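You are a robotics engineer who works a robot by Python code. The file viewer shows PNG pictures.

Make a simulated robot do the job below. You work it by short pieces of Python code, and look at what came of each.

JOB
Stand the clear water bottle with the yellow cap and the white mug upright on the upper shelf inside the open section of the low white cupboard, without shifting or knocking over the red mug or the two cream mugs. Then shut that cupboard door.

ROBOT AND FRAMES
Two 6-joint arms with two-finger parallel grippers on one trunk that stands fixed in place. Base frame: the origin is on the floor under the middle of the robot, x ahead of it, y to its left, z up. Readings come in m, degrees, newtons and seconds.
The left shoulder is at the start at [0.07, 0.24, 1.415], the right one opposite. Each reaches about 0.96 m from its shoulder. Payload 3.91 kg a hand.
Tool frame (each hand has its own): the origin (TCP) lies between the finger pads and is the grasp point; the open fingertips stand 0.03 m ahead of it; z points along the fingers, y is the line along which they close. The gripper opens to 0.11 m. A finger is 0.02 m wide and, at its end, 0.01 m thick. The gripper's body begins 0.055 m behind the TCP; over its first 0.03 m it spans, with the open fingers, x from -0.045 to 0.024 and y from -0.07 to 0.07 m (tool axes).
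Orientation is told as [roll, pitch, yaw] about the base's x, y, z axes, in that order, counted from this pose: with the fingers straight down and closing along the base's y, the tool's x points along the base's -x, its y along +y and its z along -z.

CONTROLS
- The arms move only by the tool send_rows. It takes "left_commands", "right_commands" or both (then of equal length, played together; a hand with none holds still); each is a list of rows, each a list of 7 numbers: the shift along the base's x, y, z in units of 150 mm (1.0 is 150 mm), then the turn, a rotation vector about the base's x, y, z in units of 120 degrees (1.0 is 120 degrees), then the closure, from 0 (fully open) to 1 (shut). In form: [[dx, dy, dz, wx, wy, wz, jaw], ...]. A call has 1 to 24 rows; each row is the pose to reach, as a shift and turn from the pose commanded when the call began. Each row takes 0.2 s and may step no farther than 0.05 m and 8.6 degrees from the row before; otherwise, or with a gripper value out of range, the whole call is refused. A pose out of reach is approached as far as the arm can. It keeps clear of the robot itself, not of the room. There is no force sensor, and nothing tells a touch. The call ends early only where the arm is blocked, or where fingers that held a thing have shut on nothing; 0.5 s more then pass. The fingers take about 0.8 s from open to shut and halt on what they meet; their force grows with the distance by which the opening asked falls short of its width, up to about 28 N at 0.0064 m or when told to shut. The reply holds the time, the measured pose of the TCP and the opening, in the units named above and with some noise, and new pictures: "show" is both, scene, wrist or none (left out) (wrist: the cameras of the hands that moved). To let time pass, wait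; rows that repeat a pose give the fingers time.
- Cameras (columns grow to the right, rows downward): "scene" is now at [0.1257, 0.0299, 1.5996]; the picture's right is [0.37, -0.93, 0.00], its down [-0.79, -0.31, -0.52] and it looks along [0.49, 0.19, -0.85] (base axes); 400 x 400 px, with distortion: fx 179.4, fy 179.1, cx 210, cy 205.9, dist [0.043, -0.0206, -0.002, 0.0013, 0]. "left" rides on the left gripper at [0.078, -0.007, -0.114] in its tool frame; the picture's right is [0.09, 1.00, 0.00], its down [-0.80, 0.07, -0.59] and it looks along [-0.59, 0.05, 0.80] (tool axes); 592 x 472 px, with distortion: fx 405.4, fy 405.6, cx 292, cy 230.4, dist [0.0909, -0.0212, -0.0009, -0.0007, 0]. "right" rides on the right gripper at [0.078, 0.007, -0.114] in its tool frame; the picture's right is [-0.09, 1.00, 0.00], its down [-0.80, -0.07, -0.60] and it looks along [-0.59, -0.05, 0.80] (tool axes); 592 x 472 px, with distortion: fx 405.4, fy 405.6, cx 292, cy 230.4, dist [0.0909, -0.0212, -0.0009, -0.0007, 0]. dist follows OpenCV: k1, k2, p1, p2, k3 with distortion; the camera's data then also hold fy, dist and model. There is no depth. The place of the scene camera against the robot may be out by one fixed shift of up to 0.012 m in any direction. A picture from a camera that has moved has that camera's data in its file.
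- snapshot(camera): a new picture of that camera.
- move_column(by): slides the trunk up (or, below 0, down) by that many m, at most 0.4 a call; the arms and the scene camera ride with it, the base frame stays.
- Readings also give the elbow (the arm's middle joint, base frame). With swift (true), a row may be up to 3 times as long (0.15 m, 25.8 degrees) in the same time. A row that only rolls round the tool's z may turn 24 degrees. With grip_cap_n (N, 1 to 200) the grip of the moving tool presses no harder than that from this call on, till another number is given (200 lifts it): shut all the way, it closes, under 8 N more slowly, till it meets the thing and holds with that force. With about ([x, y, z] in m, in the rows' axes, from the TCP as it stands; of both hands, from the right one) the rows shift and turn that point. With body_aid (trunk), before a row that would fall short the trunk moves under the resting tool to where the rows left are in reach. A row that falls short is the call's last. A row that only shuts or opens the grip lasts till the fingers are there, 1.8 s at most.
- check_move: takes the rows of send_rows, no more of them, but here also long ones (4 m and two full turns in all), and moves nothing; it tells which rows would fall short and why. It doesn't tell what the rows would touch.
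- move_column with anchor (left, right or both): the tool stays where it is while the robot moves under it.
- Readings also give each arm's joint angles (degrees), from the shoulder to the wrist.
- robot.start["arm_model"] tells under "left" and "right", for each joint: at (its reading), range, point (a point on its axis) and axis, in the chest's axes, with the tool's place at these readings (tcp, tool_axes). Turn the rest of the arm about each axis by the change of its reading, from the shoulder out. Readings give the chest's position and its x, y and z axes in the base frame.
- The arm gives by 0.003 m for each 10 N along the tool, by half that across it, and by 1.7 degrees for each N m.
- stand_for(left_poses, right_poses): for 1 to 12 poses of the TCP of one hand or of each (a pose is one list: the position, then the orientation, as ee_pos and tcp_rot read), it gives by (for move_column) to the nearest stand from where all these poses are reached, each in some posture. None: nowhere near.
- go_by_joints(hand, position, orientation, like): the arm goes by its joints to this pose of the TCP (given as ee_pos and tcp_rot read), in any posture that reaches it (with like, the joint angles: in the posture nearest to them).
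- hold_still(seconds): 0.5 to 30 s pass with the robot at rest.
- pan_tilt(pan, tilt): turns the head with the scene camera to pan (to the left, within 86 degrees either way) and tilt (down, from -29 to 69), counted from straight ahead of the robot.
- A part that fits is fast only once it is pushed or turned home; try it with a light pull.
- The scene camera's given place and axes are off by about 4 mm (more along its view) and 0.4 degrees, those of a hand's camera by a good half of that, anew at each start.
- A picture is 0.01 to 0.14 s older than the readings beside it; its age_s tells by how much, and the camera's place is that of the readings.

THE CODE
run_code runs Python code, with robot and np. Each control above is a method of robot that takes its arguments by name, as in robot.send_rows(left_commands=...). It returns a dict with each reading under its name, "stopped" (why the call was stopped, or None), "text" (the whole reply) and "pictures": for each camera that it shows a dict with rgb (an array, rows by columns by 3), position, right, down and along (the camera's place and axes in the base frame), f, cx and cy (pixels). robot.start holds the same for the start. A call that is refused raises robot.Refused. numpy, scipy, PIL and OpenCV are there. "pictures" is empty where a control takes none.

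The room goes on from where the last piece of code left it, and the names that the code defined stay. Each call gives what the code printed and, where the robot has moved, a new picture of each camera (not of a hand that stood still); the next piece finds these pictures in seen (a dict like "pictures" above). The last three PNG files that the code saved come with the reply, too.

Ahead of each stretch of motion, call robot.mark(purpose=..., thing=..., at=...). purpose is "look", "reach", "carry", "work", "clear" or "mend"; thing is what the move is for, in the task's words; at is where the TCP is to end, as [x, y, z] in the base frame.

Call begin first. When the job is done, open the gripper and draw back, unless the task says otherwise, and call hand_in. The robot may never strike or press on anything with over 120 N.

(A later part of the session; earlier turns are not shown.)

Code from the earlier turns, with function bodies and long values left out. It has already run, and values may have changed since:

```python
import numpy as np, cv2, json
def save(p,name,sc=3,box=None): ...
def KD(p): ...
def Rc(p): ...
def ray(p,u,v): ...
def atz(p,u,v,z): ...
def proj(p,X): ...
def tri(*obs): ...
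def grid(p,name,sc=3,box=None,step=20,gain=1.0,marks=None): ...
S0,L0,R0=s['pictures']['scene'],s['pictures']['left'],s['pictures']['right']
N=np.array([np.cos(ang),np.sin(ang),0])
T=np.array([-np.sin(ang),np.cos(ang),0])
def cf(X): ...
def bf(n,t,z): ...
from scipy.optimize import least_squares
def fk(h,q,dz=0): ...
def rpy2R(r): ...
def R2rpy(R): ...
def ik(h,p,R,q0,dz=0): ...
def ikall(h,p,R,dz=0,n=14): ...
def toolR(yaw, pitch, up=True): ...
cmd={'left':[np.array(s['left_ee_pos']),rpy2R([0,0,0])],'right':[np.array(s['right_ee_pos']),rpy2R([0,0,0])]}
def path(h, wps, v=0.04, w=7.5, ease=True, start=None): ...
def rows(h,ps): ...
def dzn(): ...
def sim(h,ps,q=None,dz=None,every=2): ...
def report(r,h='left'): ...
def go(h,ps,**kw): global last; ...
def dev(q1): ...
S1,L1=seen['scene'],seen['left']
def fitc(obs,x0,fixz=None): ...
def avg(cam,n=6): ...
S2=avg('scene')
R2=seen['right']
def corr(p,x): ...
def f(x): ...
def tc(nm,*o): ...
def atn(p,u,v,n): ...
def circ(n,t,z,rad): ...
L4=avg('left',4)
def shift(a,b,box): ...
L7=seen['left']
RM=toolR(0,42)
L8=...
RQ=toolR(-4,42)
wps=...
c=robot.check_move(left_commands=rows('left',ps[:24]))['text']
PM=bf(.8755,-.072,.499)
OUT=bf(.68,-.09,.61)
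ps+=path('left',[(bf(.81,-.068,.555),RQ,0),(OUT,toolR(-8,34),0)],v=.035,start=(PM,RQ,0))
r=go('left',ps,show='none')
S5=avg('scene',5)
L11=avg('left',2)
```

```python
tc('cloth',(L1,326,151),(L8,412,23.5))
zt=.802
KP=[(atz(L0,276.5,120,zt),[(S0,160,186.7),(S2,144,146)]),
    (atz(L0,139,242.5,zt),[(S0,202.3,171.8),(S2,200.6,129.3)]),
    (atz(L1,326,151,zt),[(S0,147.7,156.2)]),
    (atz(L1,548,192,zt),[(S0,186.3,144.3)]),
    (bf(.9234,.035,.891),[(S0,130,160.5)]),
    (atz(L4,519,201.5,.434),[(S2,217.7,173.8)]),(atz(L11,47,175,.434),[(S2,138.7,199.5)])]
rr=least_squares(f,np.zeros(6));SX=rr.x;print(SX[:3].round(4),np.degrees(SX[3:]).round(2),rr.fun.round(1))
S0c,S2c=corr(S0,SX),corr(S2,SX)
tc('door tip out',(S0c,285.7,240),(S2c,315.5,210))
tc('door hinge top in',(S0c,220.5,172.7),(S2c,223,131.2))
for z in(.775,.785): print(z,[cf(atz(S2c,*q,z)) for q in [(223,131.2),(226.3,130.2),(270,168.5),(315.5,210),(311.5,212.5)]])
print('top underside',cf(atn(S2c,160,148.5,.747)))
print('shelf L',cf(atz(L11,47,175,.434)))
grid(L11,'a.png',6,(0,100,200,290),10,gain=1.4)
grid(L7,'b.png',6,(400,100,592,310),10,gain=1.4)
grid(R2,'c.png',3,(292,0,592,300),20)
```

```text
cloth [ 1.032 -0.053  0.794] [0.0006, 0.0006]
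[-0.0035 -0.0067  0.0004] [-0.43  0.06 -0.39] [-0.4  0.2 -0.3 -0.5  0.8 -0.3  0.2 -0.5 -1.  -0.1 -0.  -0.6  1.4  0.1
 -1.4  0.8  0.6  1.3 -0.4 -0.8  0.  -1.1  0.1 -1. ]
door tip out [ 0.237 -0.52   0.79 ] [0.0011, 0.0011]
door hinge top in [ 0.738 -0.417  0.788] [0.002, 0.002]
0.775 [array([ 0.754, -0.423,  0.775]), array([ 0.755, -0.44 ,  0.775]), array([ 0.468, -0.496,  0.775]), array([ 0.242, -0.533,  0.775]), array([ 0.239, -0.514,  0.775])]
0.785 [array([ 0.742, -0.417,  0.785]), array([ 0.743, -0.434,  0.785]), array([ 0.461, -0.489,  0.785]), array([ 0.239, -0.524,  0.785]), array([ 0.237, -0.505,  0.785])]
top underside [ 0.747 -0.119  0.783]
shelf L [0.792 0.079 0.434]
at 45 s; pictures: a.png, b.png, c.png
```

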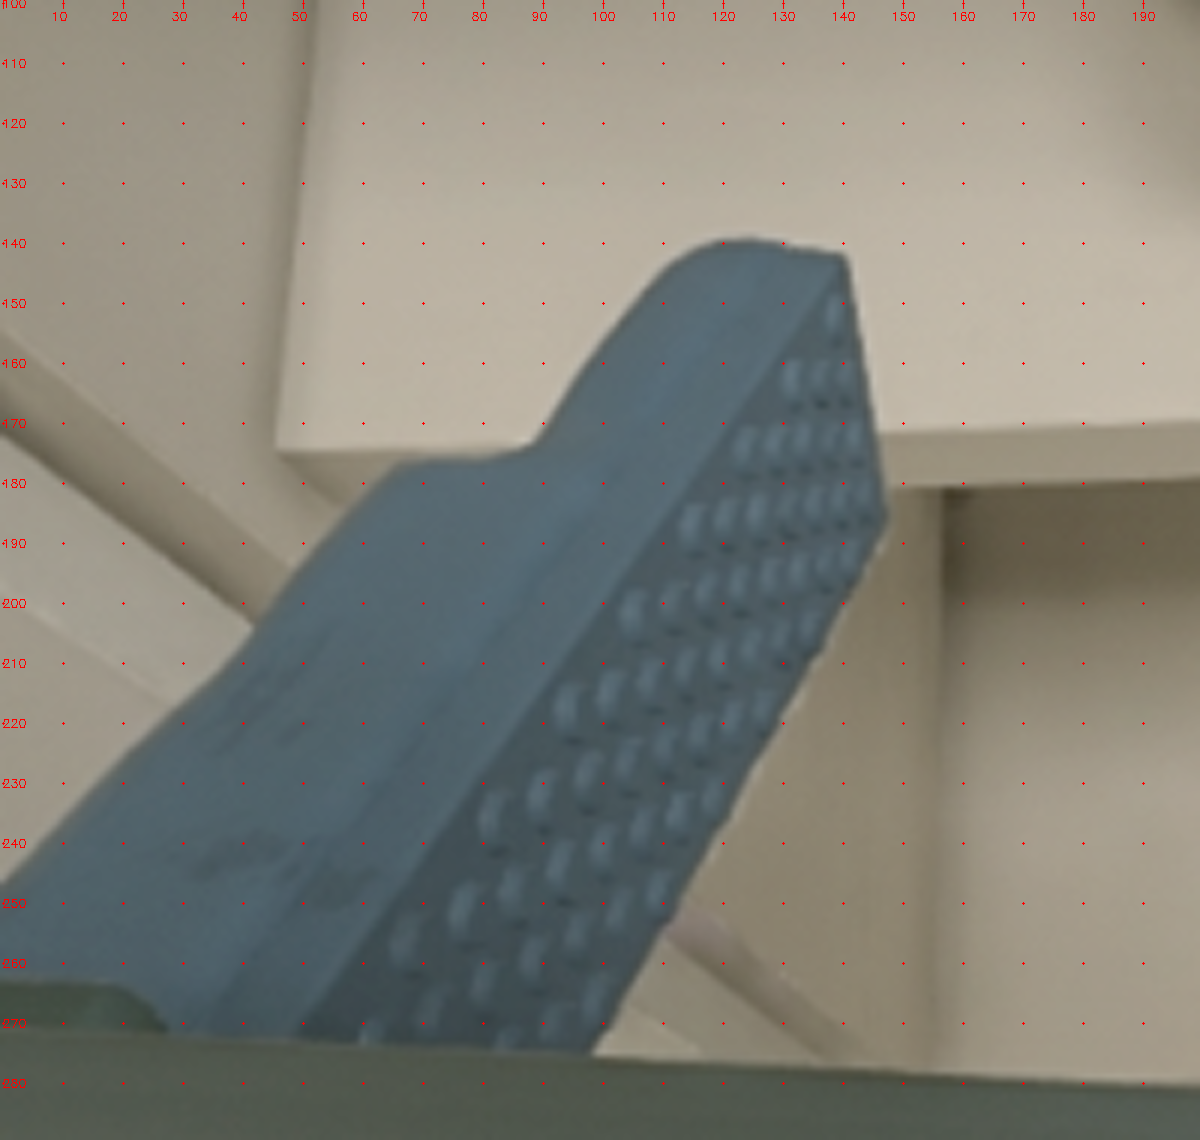

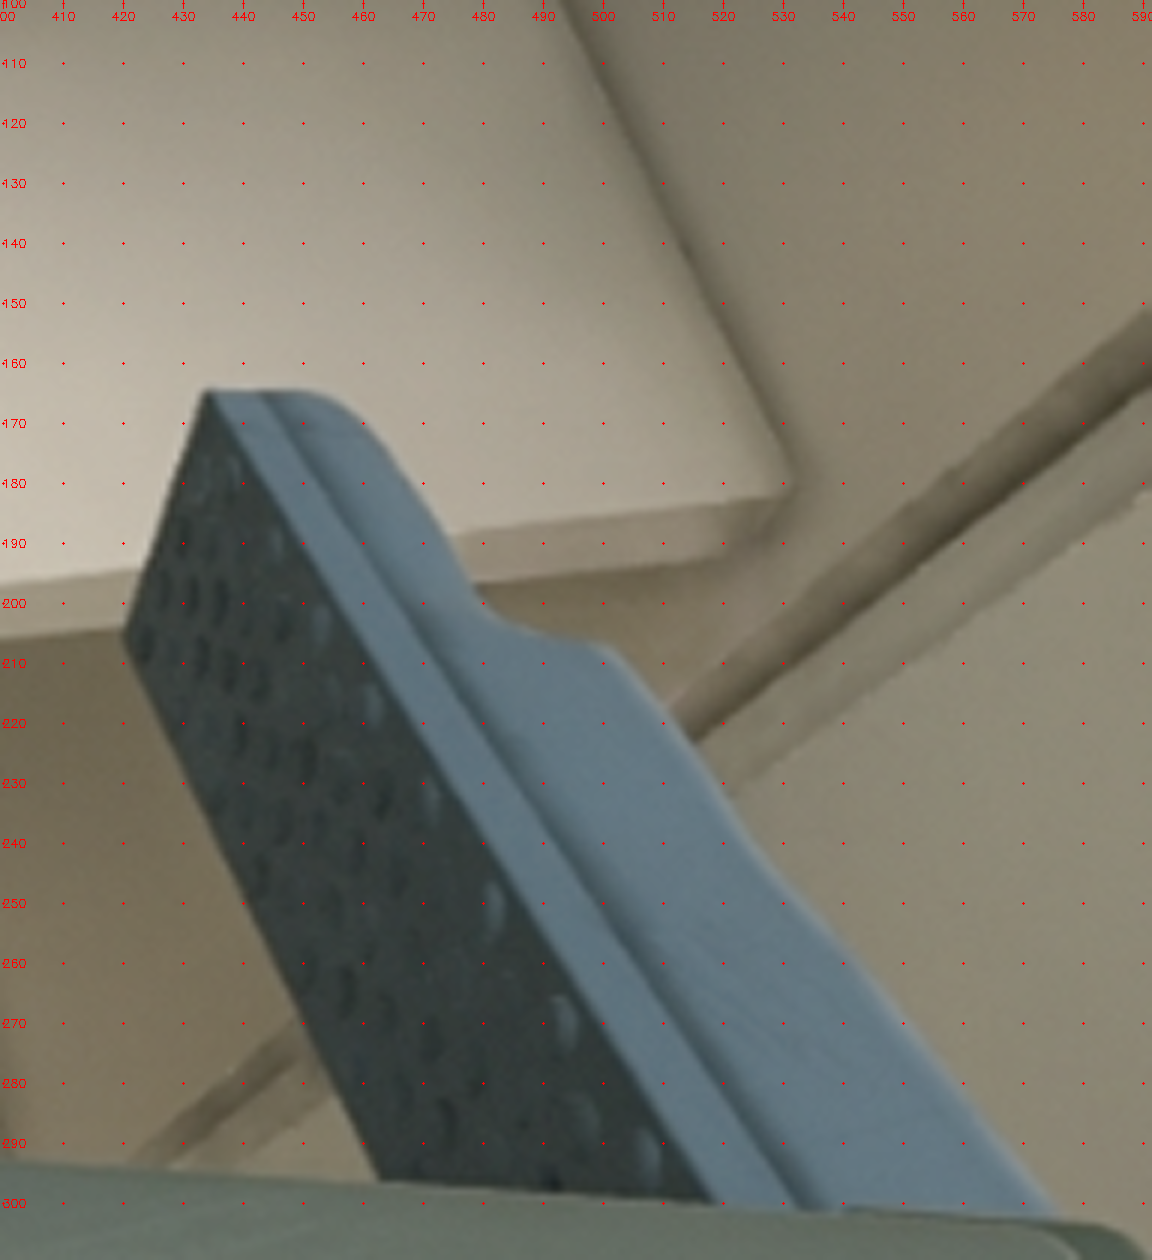

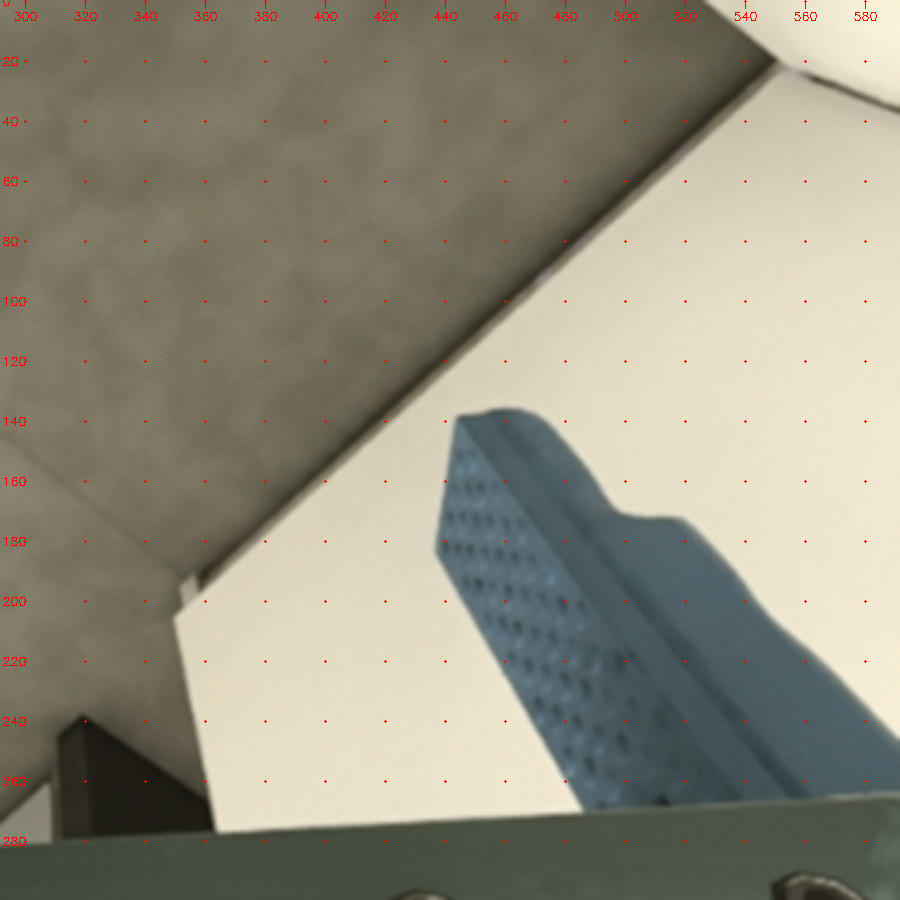

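```python
def att(p,u,v,t):
    o,d=ray(p,u,v);return o+d*(t-T@o)/(T@d)
print('neighbour outer',cf(att(L11,2,201,.088)),cf(att(L11,28,217,.088)),'inner',cf(att(L11,20,187,.088)),'carcass',cf(att(L11,20,171,.079)))
H=np.array([.749,-.437])
def doorpose(a,rad,yaw,pitch,gap=0,ztip=.735):
    al=np.radians(a);d=-np.sin(al)*N+np.cos(al)*T;nin=np.cos(al)*N+np.sin(al)*T
    R=toolR(yaw,pitch)
    # finger points below the door's top
    pts=np.array([[x,y*(1 if z>.015 else 1.5),z] for x in(-.01,.01) for y in(-.01,.01) for z in(.03,.014,-.015)])@R.T
    tip=R[:,2]*.03
    ext=((pts-tip)@nin).max()
    return bf(*H,ztip)+rad*d-(ext+gap)*nin-tip,R
for dz,rad0,y0 in[(-.15,.25,60),(-.15,.25,100)]:
    print('dz',dz,rad0,y0)
    q=np.array([40,-15,0,50,-20,-80,-90.])
    for a in(100,100,85,70,55,40,25,10,0):
        fr=a/100;p,R=doorpose(a,rad0+.03*(1-fr),y0*fr,58+32*fr,gap=.03 if q[0]==40 else 0)
        q=sim('left',[(p,R,1)],q,dz)
```

```text
neighbour outer [0.756 0.088 0.466] [0.757 0.088 0.435] inner [0.775 0.088 0.449] carcass [0.778 0.079 0.467]
dz -0.15 0.25 60
0 tcp [ 0.511 -0.527  0.765] q [ 62. -19.   6.  -9. -69. -55.] dq 44 e 0.002 elb [ 0.37 -0.22  1.1 ] wr [ 0.51 -0.52  0.96]
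0 tcp [ 0.506 -0.497  0.765] q [ 63. -18.   2.  -9. -69. -55.] dq 4 e 0.020 elb [ 0.38 -0.22  1.11] wr [ 0.52 -0.52  0.95]
0 tcp [ 0.493 -0.432  0.765] q [ 62. -18.   2. -14. -74. -62.] dq 7 e 0.065 elb [ 0.38 -0.22  1.1 ] wr [ 0.51 -0.51  0.93]
0 tcp [ 0.497 -0.364  0.765] q [ 60. -16.   2. -19. -77. -70.] dq 8 e 0.107 elb [ 0.39 -0.21  1.08] wr [ 0.52 -0.49  0.9 ]
0 tcp [ 0.52  -0.3    0.764] q [ 58. -13.   2. -24. -77. -79.] dq 9 e 0.143 elb [ 0.4  -0.19  1.07] wr [ 0.55 -0.46  0.88]
0 tcp [ 0.559 -0.243  0.763] q [ 57.  -8.   2. -28. -74. -89.] dq 10 e 0.168 elb [ 0.42 -0.17  1.06] wr [ 0.6  -0.42  0.86]
0 tcp [ 0.612 -0.198  0.762] q [  56.   -2.    2.  -30.  -68. -100.] dq 11 e 0.179 elb [ 0.45 -0.14  1.05] wr [ 0.65 -0.36  0.85]
0 tcp [ 0.677 -0.167  0.761] q [  56.    4.    2.  -29.  -58. -112.] dq 12 e 0.173 elb [ 0.48 -0.11  1.05] wr [ 0.71 -0.31  0.85]
0 tcp [ 0.725 -0.157  0.76 ] q [  56.    8.    2.  -27.  -49. -121.] dq 9 e 0.160 elb [ 0.5  -0.09  1.06] wr [ 0.74 -0.27  0.85]
dz -0.15 0.25 100
0 tcp [ 0.51  -0.52   0.765] q [ 56. -19.  18. -11. -75. -16.] dq 74 e 0.000 elb [ 0.36 -0.21  1.06] wr [ 0.51 -0.52  0.96]
0 tcp [ 0.505 -0.49   0.765] q [ 45. -19.  38. -13. -85. -20.] dq 21 e 0.000 elb [ 0.33 -0.18  1.  ] wr [ 0.5  -0.49  0.96]
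0 tcp [ 0.494 -0.427  0.765] q [ 35. -19.  56. -18. -96. -40.] dq 20 e 0.000 elb [ 0.29 -0.14  0.96] wr [ 0.49 -0.44  0.95]
0 tcp [ 0.501 -0.362  0.765] q [  27.  -17.   69.  -24. -102.  -60.] dq 20 e 0.000 elb [ 0.27 -0.11  0.93] wr [ 0.49 -0.39  0.95]
0 tcp [ 0.523 -0.3    0.764] q [  21.  -14.   79.  -28. -103.  -80.] dq 20 e 0.000 elb [ 0.26 -0.07  0.9 ] wr [ 0.5  -0.34  0.95]
0 tcp [ 0.562 -0.244  0.763] q [  17.   -9.   85.  -28. -101.  -98.] dq 18 e 0.000 elb [ 0.27 -0.02  0.88] wr [ 0.51 -0.28  0.94]
0 tcp [ 0.614 -0.199  0.762] q [  15.   -2.   89.  -24.  -94. -113.] dq 15 e 0.000 elb [0.3  0.02 0.87] wr [ 0.55 -0.23  0.94]
0 tcp [ 0.678 -0.168  0.761] q [  14.    6.   88.  -17.  -85. -126.] dq 13 e 0.000 elb [0.34 0.07 0.88] wr [ 0.59 -0.18  0.93]
0 tcp [ 0.725 -0.157  0.76 ] q [  15.   12.   84.  -11.  -76. -135.] dq 9 e 0.000 elb [0.36 0.09 0.88] wr [ 0.62 -0.16  0.92]
at 45 s; pictures: none, as the robot has not moved
```

```python
def dp(a,gap=0,ztip=.735):
    fr=min(a,100)/100;return doorpose(a,.24+.04*(1-fr),90*fr,58+32*fr,gap,ztip)
pD,RD=dp(100,.022)
robot.mark(purpose='reach',thing='cupboard door',at=pD.tolist())
r=robot.move_column(by=.11);last=r;cmd['left'][0]=cmd['left'][0]+[0,0,.11];report(r)
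wps=[(bf(.60,-.22,.815),toolR(22,56),.5),(bf(.535,-.41,.85),toolR(68,82),1),(np.r_[pD[:2],.835],RD,1)]
ps=path('left',wps,v=.045,w=8);q=sim('left',ps);print(len(ps),robot.check_move(left_commands=rows('left',ps))['text'])
sw=[(*dp(a),1) for a in(100,85,70,50,30,15,0)]
sim('left',[(pD,RD,1)]+sw,q,every=1)
print(robot.check_move(left_commands=rows('left',ps[::2]+[ps[-1],(pD,RD,1)]+sw))['text'])
```

```text
stopped None t 47.2 tcp [ 0.68 -0.09  0.72] cmd [ 0.68 -0.09  0.72] roterr 0.12 open 0.11 q [-5.2, 12.4, 0.0, 95.8, -30.3, -49.8, -125.3] chest [0.0039, 0.0013, 1.2447]
0 tcp [ 0.672 -0.101  0.731] q [  -4.   10.   97.  -30.  -55. -126.] dq 5 e 0.000 elb [0.27 0.17 0.84] wr [ 0.52 -0.08  0.84]
2 tcp [ 0.639 -0.149  0.774] q [   3.    1.  101.  -34.  -74. -127.] dq 11 e 0.000 elb [0.26 0.09 0.84] wr [ 0.5  -0.16  0.91]
4 tcp [ 0.607 -0.205  0.809] q [  13.   -8.   98.  -40.  -91. -123.] dq 8 e 0.000 elb [0.26 0.   0.85] wr [ 0.5  -0.24  0.96]
6 tcp [ 0.582 -0.26   0.827] q [  20.  -13.   91.  -41. -102. -111.] dq 7 e 0.000 elb [ 0.26 -0.06  0.88] wr [ 0.5  -0.3   0.99]
8 tcp [ 0.561 -0.316  0.84 ] q [  28.  -16.   83.  -37. -109.  -94.] dq 9 e 0.000 elb [ 0.28 -0.1   0.9 ] wr [ 0.51 -0.36  1.02]
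10 tcp [ 0.544 -0.373  0.849] q [  35.  -17.   74.  -28. -112.  -74.] dq 10 e 0.000 elb [ 0.3  -0.14  0.93] wr [ 0.52 -0.41  1.03]
12 tcp [ 0.53  -0.437  0.849] q [  41.  -18.   62.  -19. -108.  -53.] dq 11 e 0.000 elb [ 0.32 -0.17  0.97] wr [ 0.52 -0.46  1.04]
14 tcp [ 0.52  -0.498  0.838] q [ 49. -19.  47. -14. -98. -35.] dq 8 e 0.000 elb [ 0.34 -0.19  1.  ] wr [ 0.52 -0.5   1.03]
15 tcp [ 0.519 -0.513  0.835] q [ 51. -19.  42. -12. -95. -30.] dq 5 e 0.000 elb [ 0.34 -0.2   1.02] wr [ 0.52 -0.51  1.02]
16 left hand would fall short: row 7, 8, 9, 10, 11, 12, 13, 14, 15, 16 (row 7: the arm would meet the robot's body; short by 0.017 m and 4.0 degrees; another posture of the arm reaches the last pose; with body_aid the robot looks for a place from which the rows are in reach)
0 tcp [ 0.519 -0.513  0.765] q [ 52. -18.  28. -11. -82. -28.] dq 14 e 0.000 elb [ 0.35 -0.2   1.02] wr [ 0.52 -0.51  0.96]
1 tcp [ 0.515 -0.491  0.765] q [ 46. -18.  40. -13. -88. -31.] dq 12 e 0.000 elb [ 0.34 -0.18  0.99] wr [ 0.52 -0.49  0.96]
2 tcp [ 0.502 -0.429  0.765] q [ 36. -19.  58. -19. -98. -49.] dq 18 e 0.000 elb [ 0.3  -0.15  0.94] wr [ 0.5  -0.44  0.95]
3 tcp [ 0.506 -0.366  0.765] q [  28.  -18.   71.  -25. -104.  -68.] dq 19 e 0.000 elb [ 0.27 -0.11  0.91] wr [ 0.49 -0.39  0.95]
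4 tcp [ 0.537 -0.284  0.764] q [  20.  -13.   84.  -29. -104.  -92.] dq 24 e 0.000 elb [ 0.26 -0.06  0.88] wr [ 0.5  -0.32  0.95]
5 tcp [ 0.596 -0.215  0.763] q [  16.   -5.   91.  -26.  -98. -112.] dq 20 e 0.000 elb [0.29 0.   0.86] wr [ 0.53 -0.25  0.94]
6 tcp [ 0.656 -0.178  0.762] q [  14.    4.   91.  -19.  -91. -124.] dq 12 e 0.000 elb [0.32 0.05 0.85] wr [ 0.57 -0.2   0.93]
7 tcp [ 0.725 -0.157  0.76 ] q [  15.   12.   87.  -10.  -79. -136.] dq 11 e 0.000 elb [0.37 0.09 0.86] wr [ 0.62 -0.16  0.92]
left hand would fall short: row 4, 5, 6, 7, 8, 9, 10, 11, 12, 13, 14 (row 4: the arm would meet the robot's body; short by 0.017 m and 4.0 degrees; another posture of the arm reaches the last pose; with body_aid the robot looks for a place from which the rows are in reach)
at 47 s; pictures: scene, right, left
```

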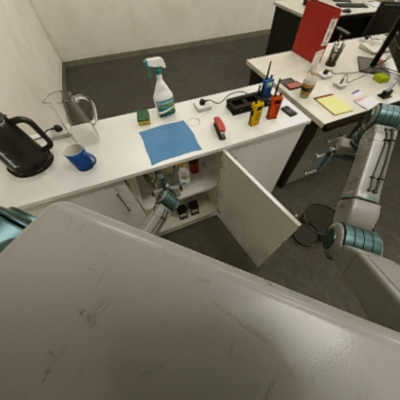

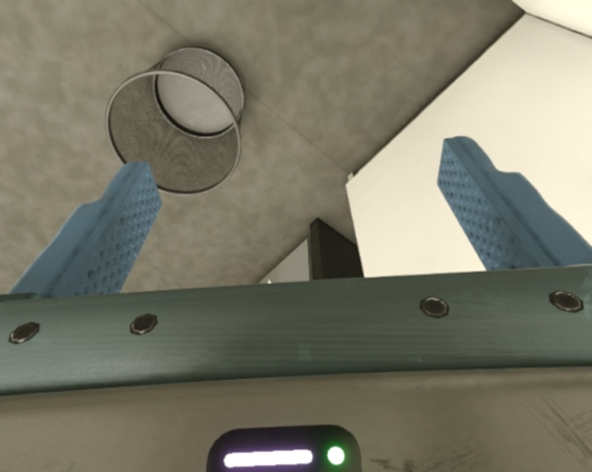

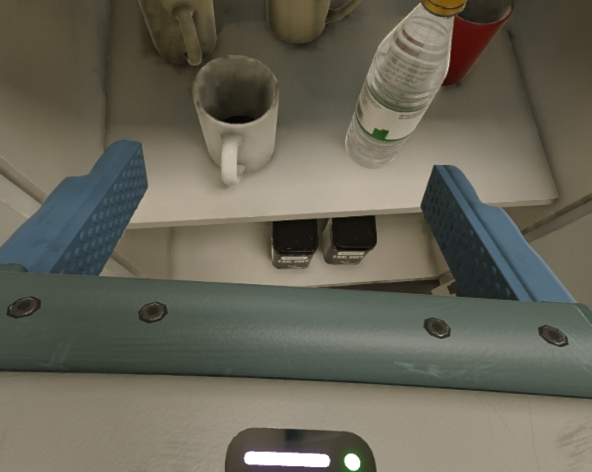

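```python
L12=seen['left']
def mk(r0,r1,y0,p0):
    def dp(a,gap=0,ztip=.737):
        fr=min(a,100)/100;return doorpose(a,r0+(r1-r0)*(1-fr),y0*fr,58+(p0-58)*fr,gap,ztip)
    return dp
for r0,r1,y0,p0 in[(.21,.24,55,104),(.19,.22,55,104),(.18,.21,55,108),(.16,.2,55,105)]:
    dp=mk(r0,r1,y0,p0);pD,RD=dp(100,.018)
    wps=[(bf(.645,-.21,.815),toolR(12,62),.5),(bf(.59,-.39,.84),toolR(42,92),1),(np.r_[pD[:2],.83],RD,1)]
    ps=path('left',wps,v=.045,w=8);sw=[(*dp(a),1) for a in(100,85,70,50,30,15,0)]
    al=ps[1::2]+[ps[-1],(pD,RD,1)]+sw
    print(r0,r1,y0,p0,len(ps[1::2]),robot.check_move(left_commands=rows('left',al))['text'])
    q=np.array(last['left_joint angles']);Q=[]
    for p,R,j in al: q,e=ik('left',p,R,q,dzn());Q.append(q)
    Q=np.array(Q);print('  j1',Q[:,0].round(0),'\n  j2',Q[:,1].round(0),'\n  j4',Q[:,3].round(0),'\n  j6',Q[:,5].round(0))
```

```text
0.21 0.24 55 104 7 every row is in reach
  j1 [-0. 10. 20. 28. 35. 42. 48. 50. 51. 47. 38. 31. 24. 20. 19. 19.] 
  j2 [  9.   4.  -1.  -5.  -8. -10. -13. -13. -13. -12. -13. -13.  -9.  -3.
   2.   8.] 
  j4 [99. 99. 93. 85. 74. 62. 48. 44. 31. 40. 57. 69. 81. 86. 86. 83.] 
  j6 [ -63.  -85.  -99. -106. -108. -103.  -93.  -90.  -78.  -83.  -94. -100.
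 -102.  -97.  -89.  -79.]
0.19 0.22 55 104 7 every row is in reach
  j1 [ 0. 11. 21. 29. 37. 46. 52. 52. 54. 49. 40. 33. 27. 22. 21. 21.] 
  j2 [  9.   3.  -2.  -6.  -8. -11. -12. -12. -11. -11. -11. -11.  -9.  -4.
   1.   6.] 
  j4 [99. 99. 92. 83. 71. 54. 40. 40. 26. 36. 53. 65. 76. 82. 83. 80.] 
  j6 [ -64.  -87. -100. -107. -108.  -98.  -88.  -88.  -76.  -81.  -93.  -99.
 -101.  -96.  -88.  -78.]
0.18 0.21 55 108 7 every row is in reach
  j1 [ 0. 11. 21. 29. 37. 46. 53. 53. 55. 50. 41. 35. 28. 24. 22. 22.] 
  j2 [  9.   3.  -2.  -6.  -8.  -9. -10. -10.  -9.  -9. -10. -10.  -8.  -3.
   1.   5.] 
  j4 [99. 99. 92. 83. 71. 54. 39. 39. 24. 35. 51. 63. 74. 80. 81. 79.] 
  j6 [ -64.  -87. -100. -107. -108.  -97.  -87.  -87.  -74.  -80.  -91.  -98.
 -100.  -96.  -88.  -78.]
0.16 0.2 55 105 7 every row is in reach
  j1 [ 0. 11. 21. 29. 37. 47. 56. 56. 62. 53. 44. 37. 30. 26. 24. 23.] 
  j2 [ 9.  3. -2. -6. -9. -9. -9. -9. -8. -8. -9. -9. -8. -4. -0.  4.] 
  j4 [99. 99. 92. 84. 72. 52. 34. 34. 10. 29. 46. 59. 70. 77. 79. 77.] 
  j6 [ -64.  -86. -100. -107. -108.  -97.  -85.  -85.  -69.  -78.  -90.  -97.
  -99.  -94.  -87.  -77.]
at 47 s; pictures: scene
```

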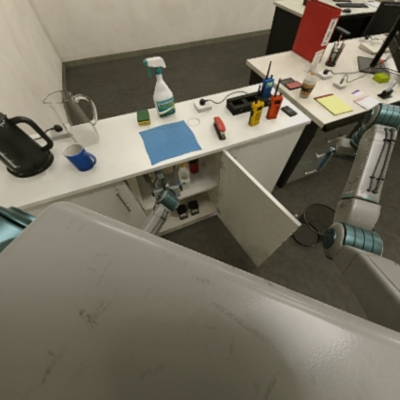

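```python
dp=mk(.21,.255,55,104);pD,RD=dp(100,.018)
wps=[(bf(.645,-.21,.815),toolR(12,62),.5),(bf(.59,-.39,.843),toolR(42,92),1),(np.r_[pD[:2],.835],RD,1)]
ps=path('left',wps,v=.045,w=8);sw=[(*dp(a),1) for a in(100,90,80,70,60,50,40,30,15,0)]
c=robot.check_move(left_commands=rows('left',ps[1::2]+[ps[-1],(pD,RD,1)]+sw))['text'];print(c)
if 'every row' in c:
    robot.mark(purpose='reach',thing='cupboard door',at=pD.tolist())
    r=go('left',ps,show='wrist');L13=r['pictures']['left']
    def doorline(a,z=.78):
        al=np.radians(a);return np.array([bf(H[0]-x*np.sin(al),H[1]+x*np.cos(al),z) for x in np.linspace(0,.515,40)])
    grid(L13,'a.png',2.5,(0,0,592,320),marks=proj(L13,doorline(100)[:25]))
```

```text
every row is in reach
stopped None t 51.5 tcp [ 0.554 -0.511  0.835] cmd [ 0.554 -0.51   0.835] roterr 0.22 open 0.0 q [49.6, -13.6, 0.0, 46.2, 4.2, -91.3, -69.1] chest [0.0049, -0.0008, 1.2442]
at 51 s; pictures: scene, left, a.png
```

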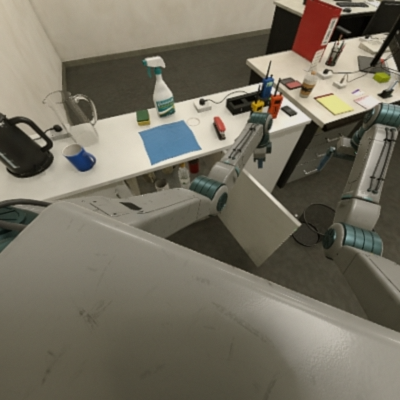

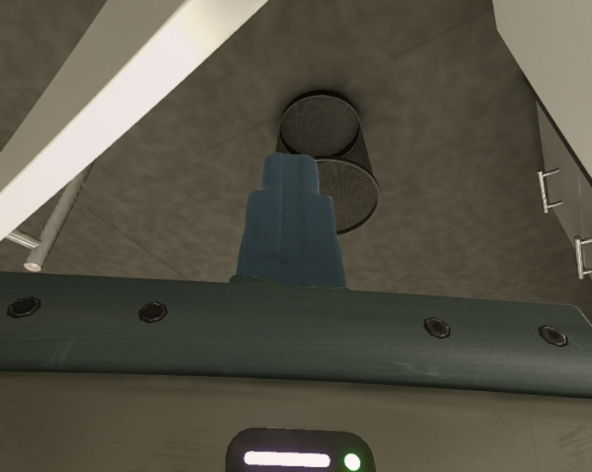

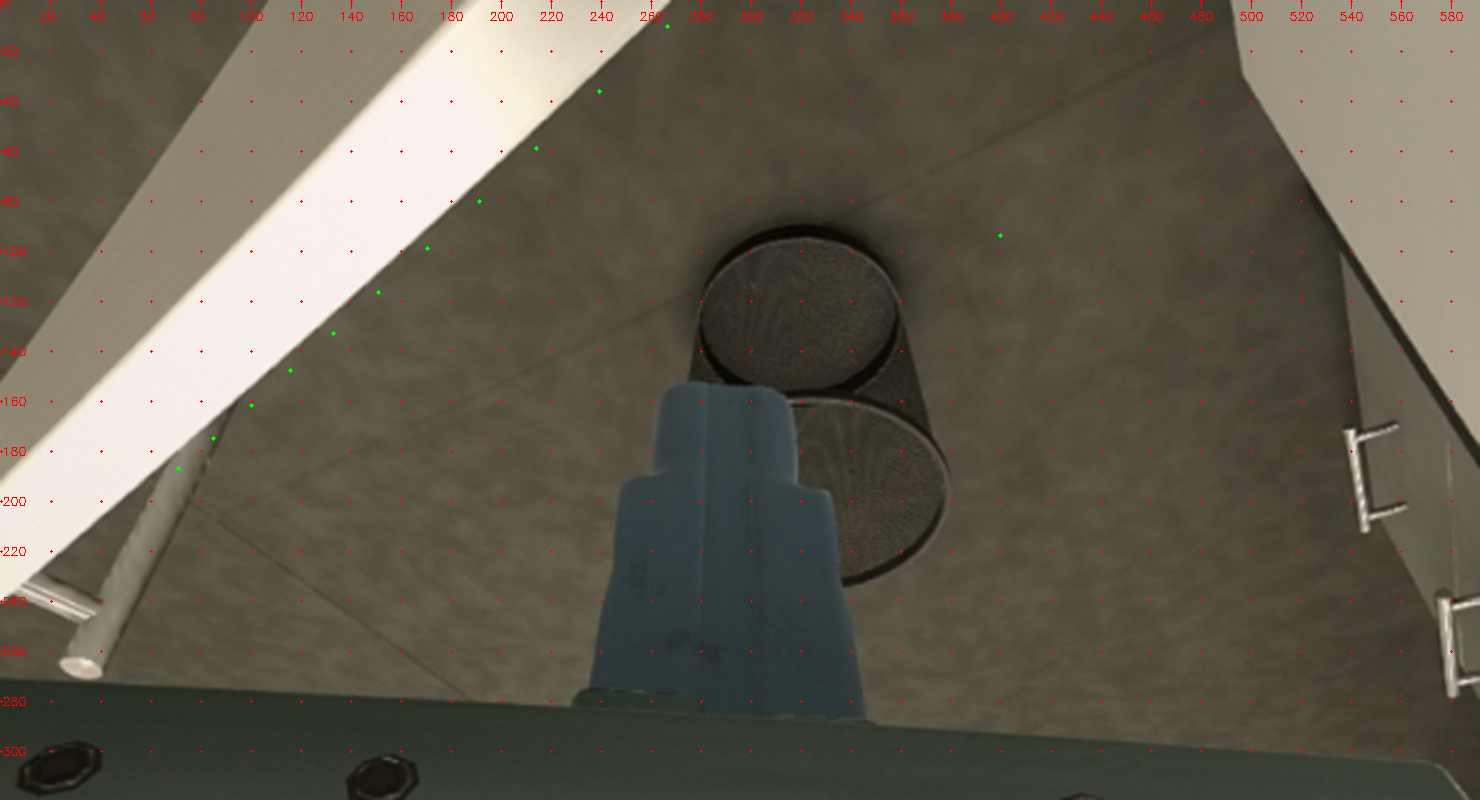

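```python
ps=path('left',[(pD,RD,1)],v=.035)
As=[100,97.5,93.5,88.5,83,77,71,65,59,53,47,41,35,29,23.5,18,13,9,6,4]
sw=[(*dp(a),1) for a in As]
print(len(ps+sw));c=robot.check_move(left_commands=rows('left',ps+sw))['text'];print(c)
if 'every row' in c:
    robot.mark(purpose='work',thing='cupboard door',at=dp(0)[0].tolist())
    r=go('left',ps+sw,show='none')
    L14=avg('left',2);grid(L14,'a.png',2.5,(0,0,592,320),marks=proj(L14,doorline(4)))
```

```text
24
every row is in reach
stopped None t 57.3 tcp [ 0.708 -0.185  0.764] cmd [ 0.707 -0.186  0.763] roterr 0.28 open 0.0 q [17.0, 8.2, 0.0, 87.0, -13.7, -83.0, -134.1] chest [0.0043, 0.0001, 1.2451]
at 57 s; pictures: scene, left, a.png
```

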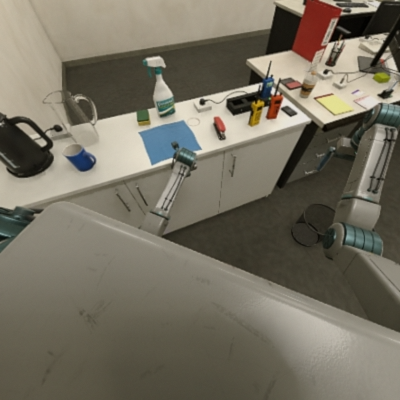

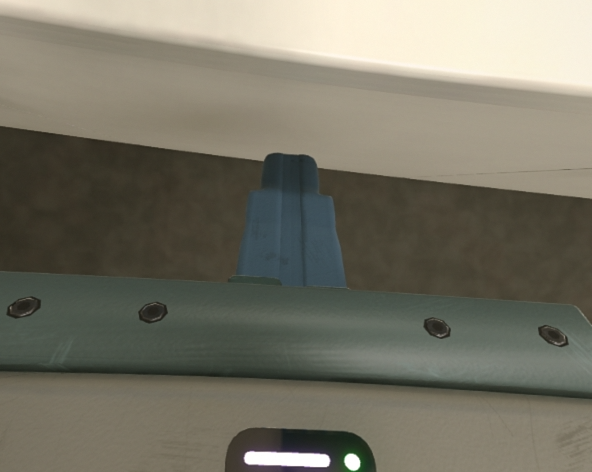

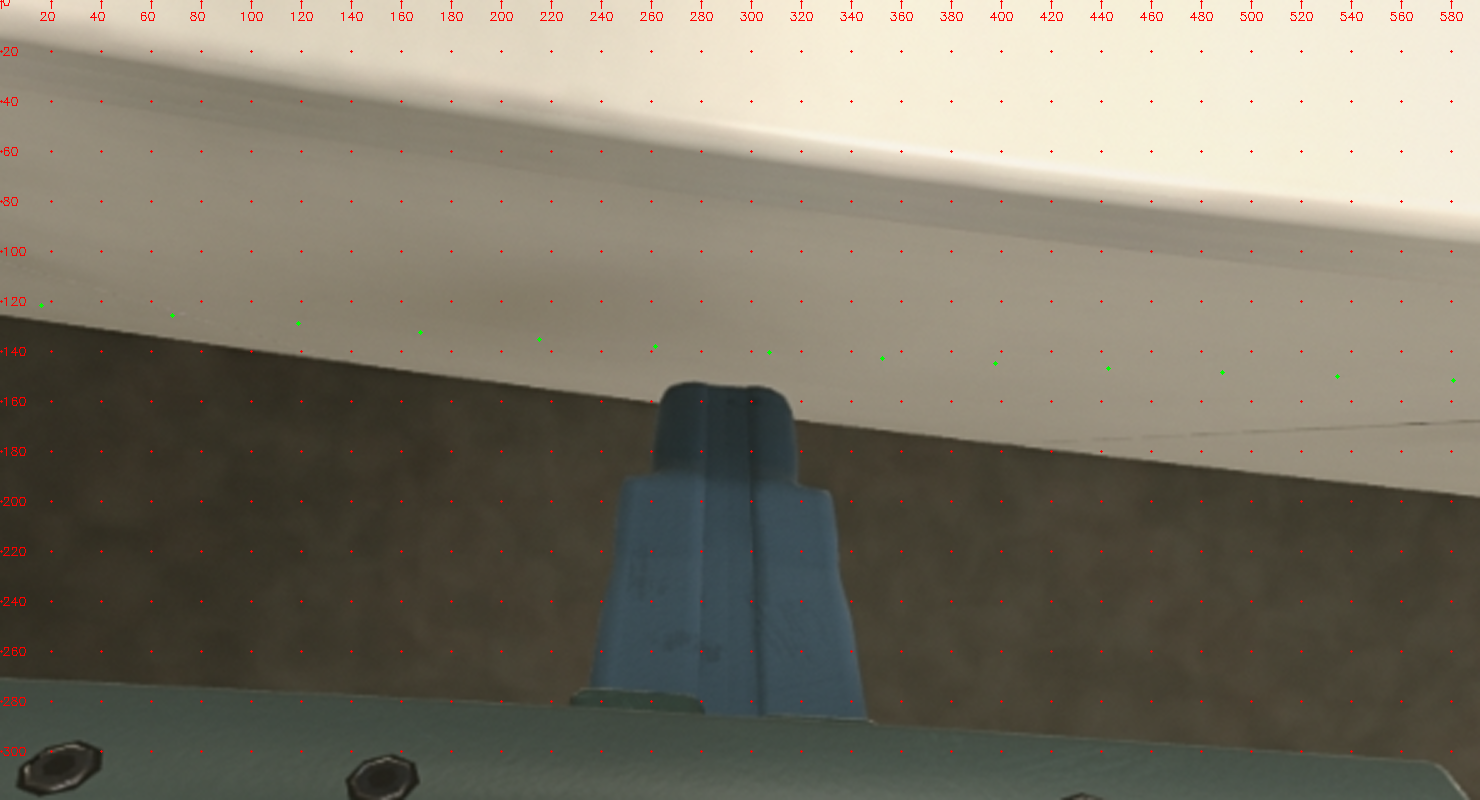

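```python
g=cv2.GaussianBlur(L14['rgb'].mean(2),(0,0),1)
for u in(5,40,80,120,160,200,240,340,380,440,480,520,580):
    v0=int(126+u*.123);col=g[v0-12:v0+12,u];d=-np.diff(col);d=np.clip(d-d.max()*.3,0,None);v=v0-12+.5+(d*np.arange(len(d))).sum()/d.sum()
    print(u,round(v,1),cf(atz(L14,u,v,.06)))
S6=avg('scene',5);grid(S6,'a.png',7,(90,125,290,255),20,gain=1.3)
```

```text
5 126.2 [0.762 0.337 0.06 ]
40 131.0 [0.762 0.276 0.06 ]
80 136.6 [0.761 0.204 0.06 ]
120 142.0 [0.761 0.13  0.06 ]
160 147.5 [0.761 0.054 0.06 ]
200 152.6 [ 0.761 -0.024  0.06 ]
240 157.7 [ 0.761 -0.104  0.06 ]
340 170.0 [ 0.761 -0.31   0.06 ]
380 174.6 [ 0.761 -0.393  0.06 ]
440 181.6 [ 0.761 -0.519  0.06 ]
480 186.1 [ 0.761 -0.602  0.06 ]
520 190.5 [ 0.761 -0.684  0.06 ]
580 196.9 [ 0.761 -0.807  0.06 ]
at 57 s; pictures: a.png
```

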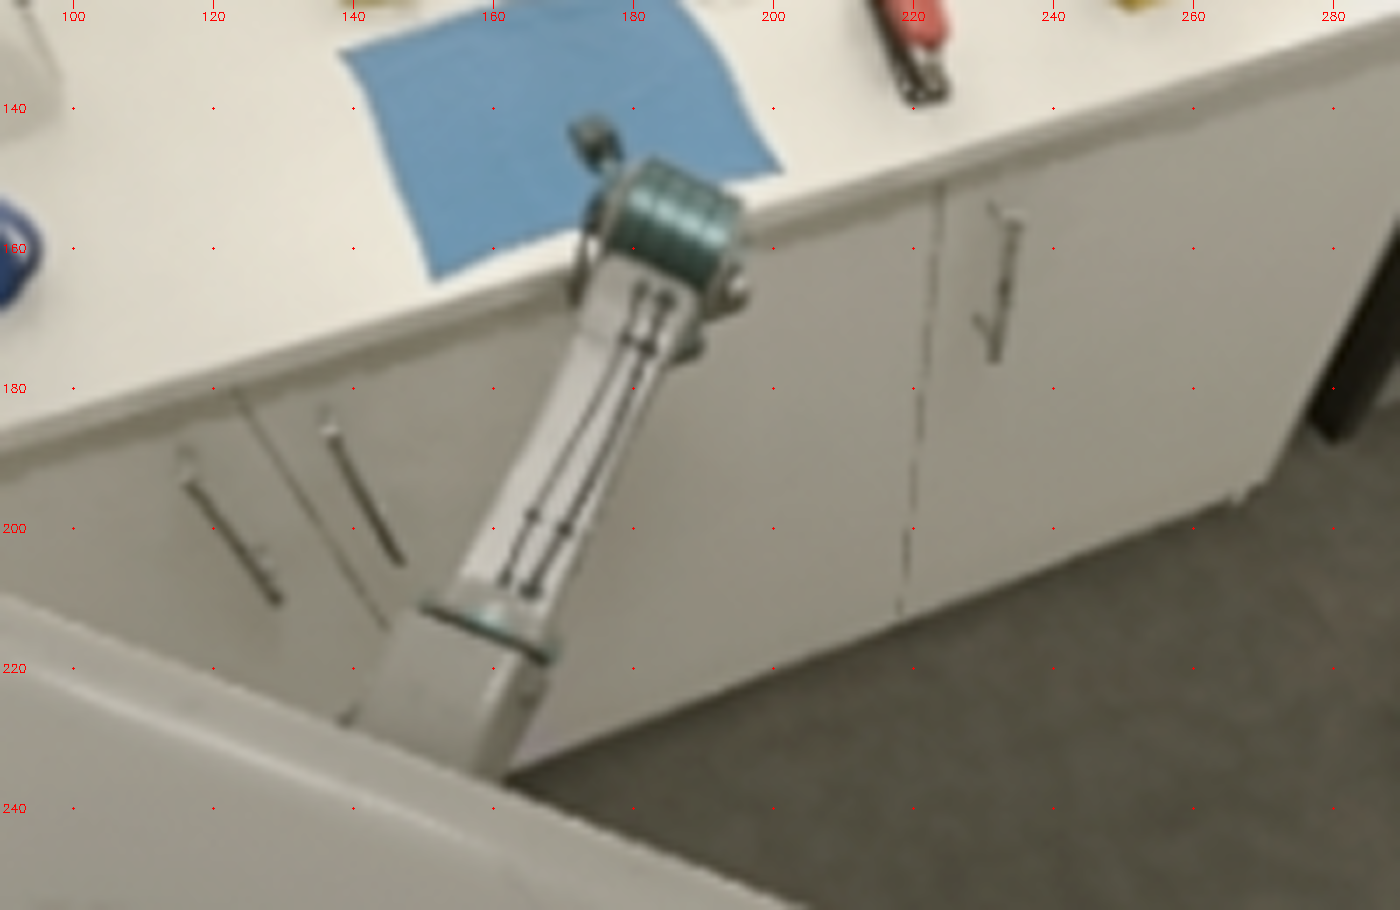

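```python
END=bf(.60,-.11,.84)
ps=path('left',[(END,toolR(0,52),0)],v=.035)
c=robot.check_move(left_commands=rows('left',ps))['text'];print(c)
if 'every row' in c:
    robot.mark(purpose='clear',thing='cupboard door',at=END.tolist())
    r=go('left',ps,show='none')
    save(avg('scene',4),'a.png',4,(0,0,400,290))
```

```text
every row is in reach
stopped None t 59.3 tcp [ 0.599 -0.11   0.84 ] cmd [ 0.6  -0.11  0.84] roterr 0.22 open 0.1101 q [0.0, 5.9, 0.0, 118.8, -20.7, -91.4, -138.7] chest [0.0035, -0.0001, 1.2447]
at 59 s; pictures: scene, left, a.png
```

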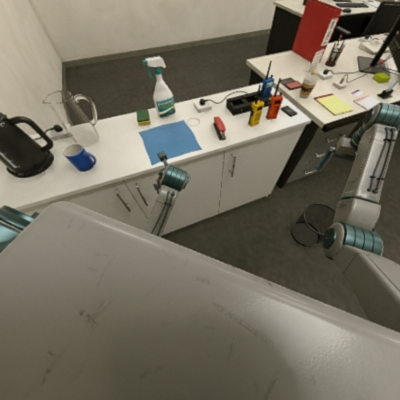

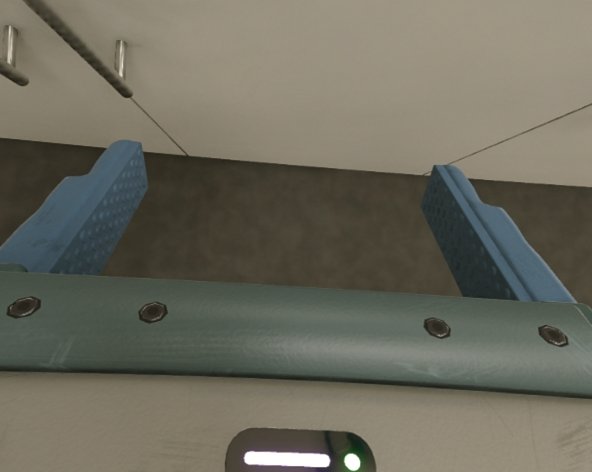

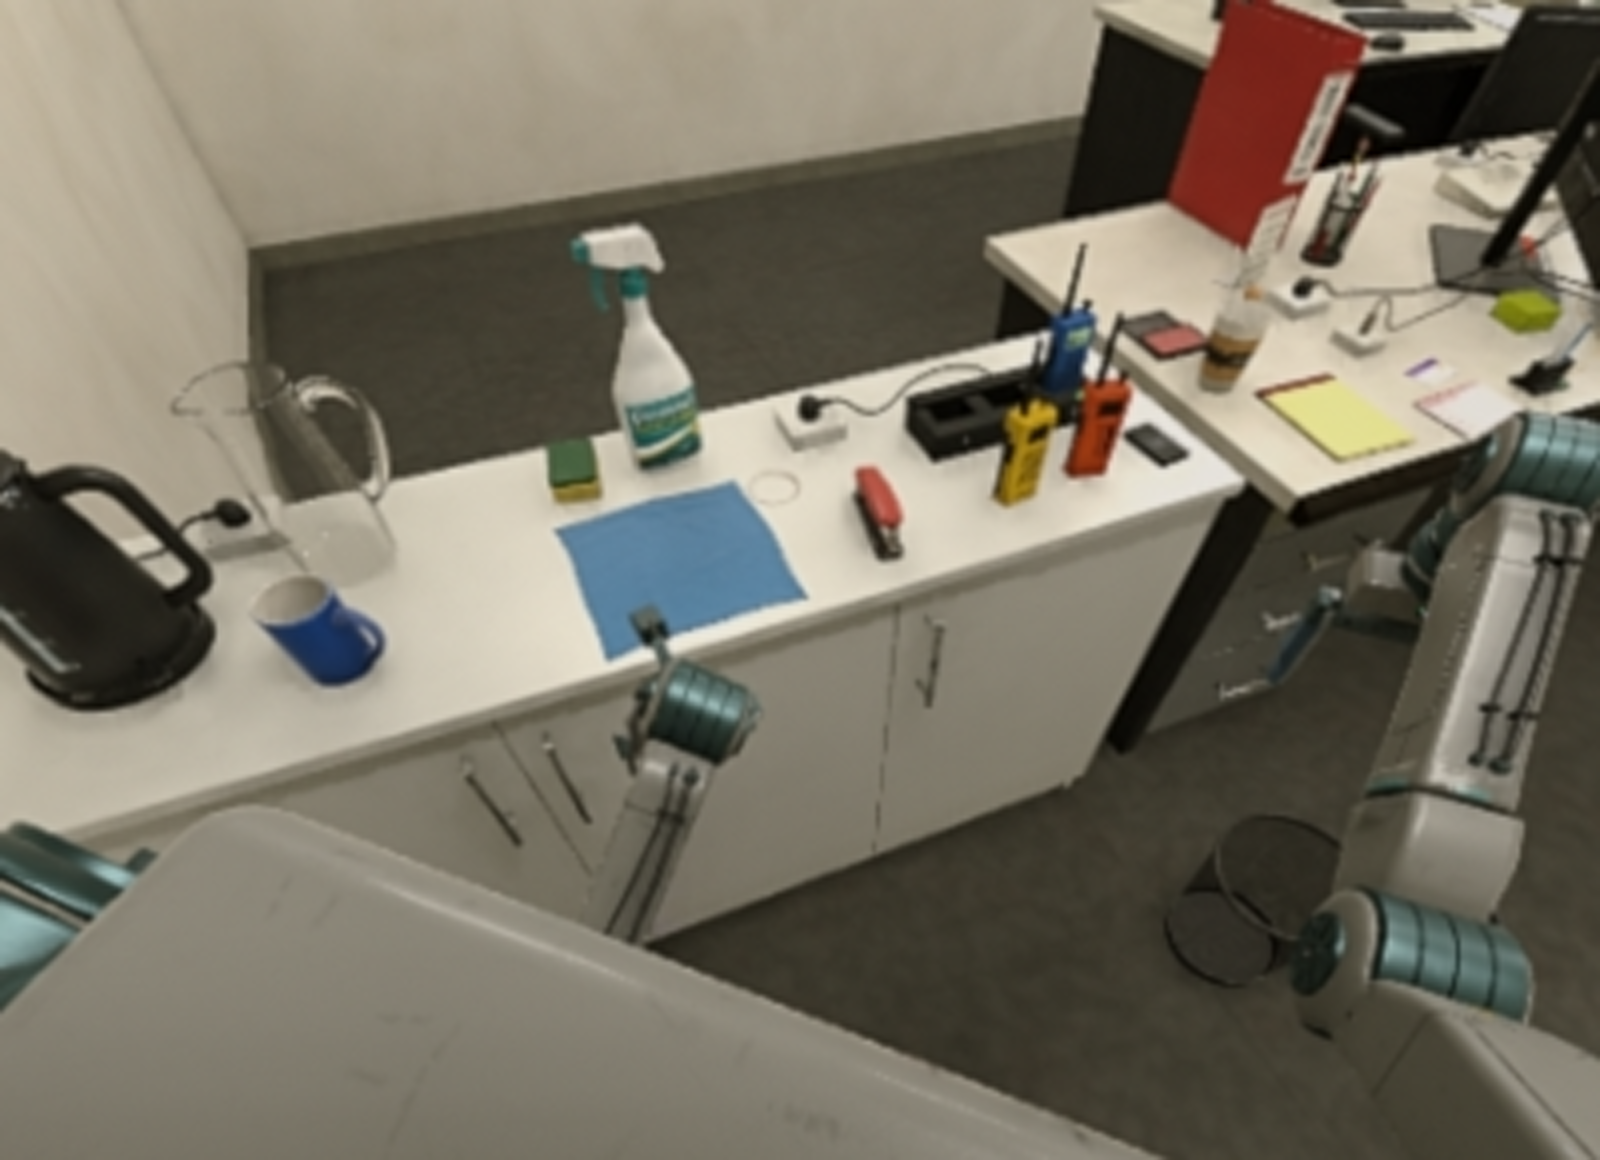

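Request:
hand_in()

```text
Handed in.
```

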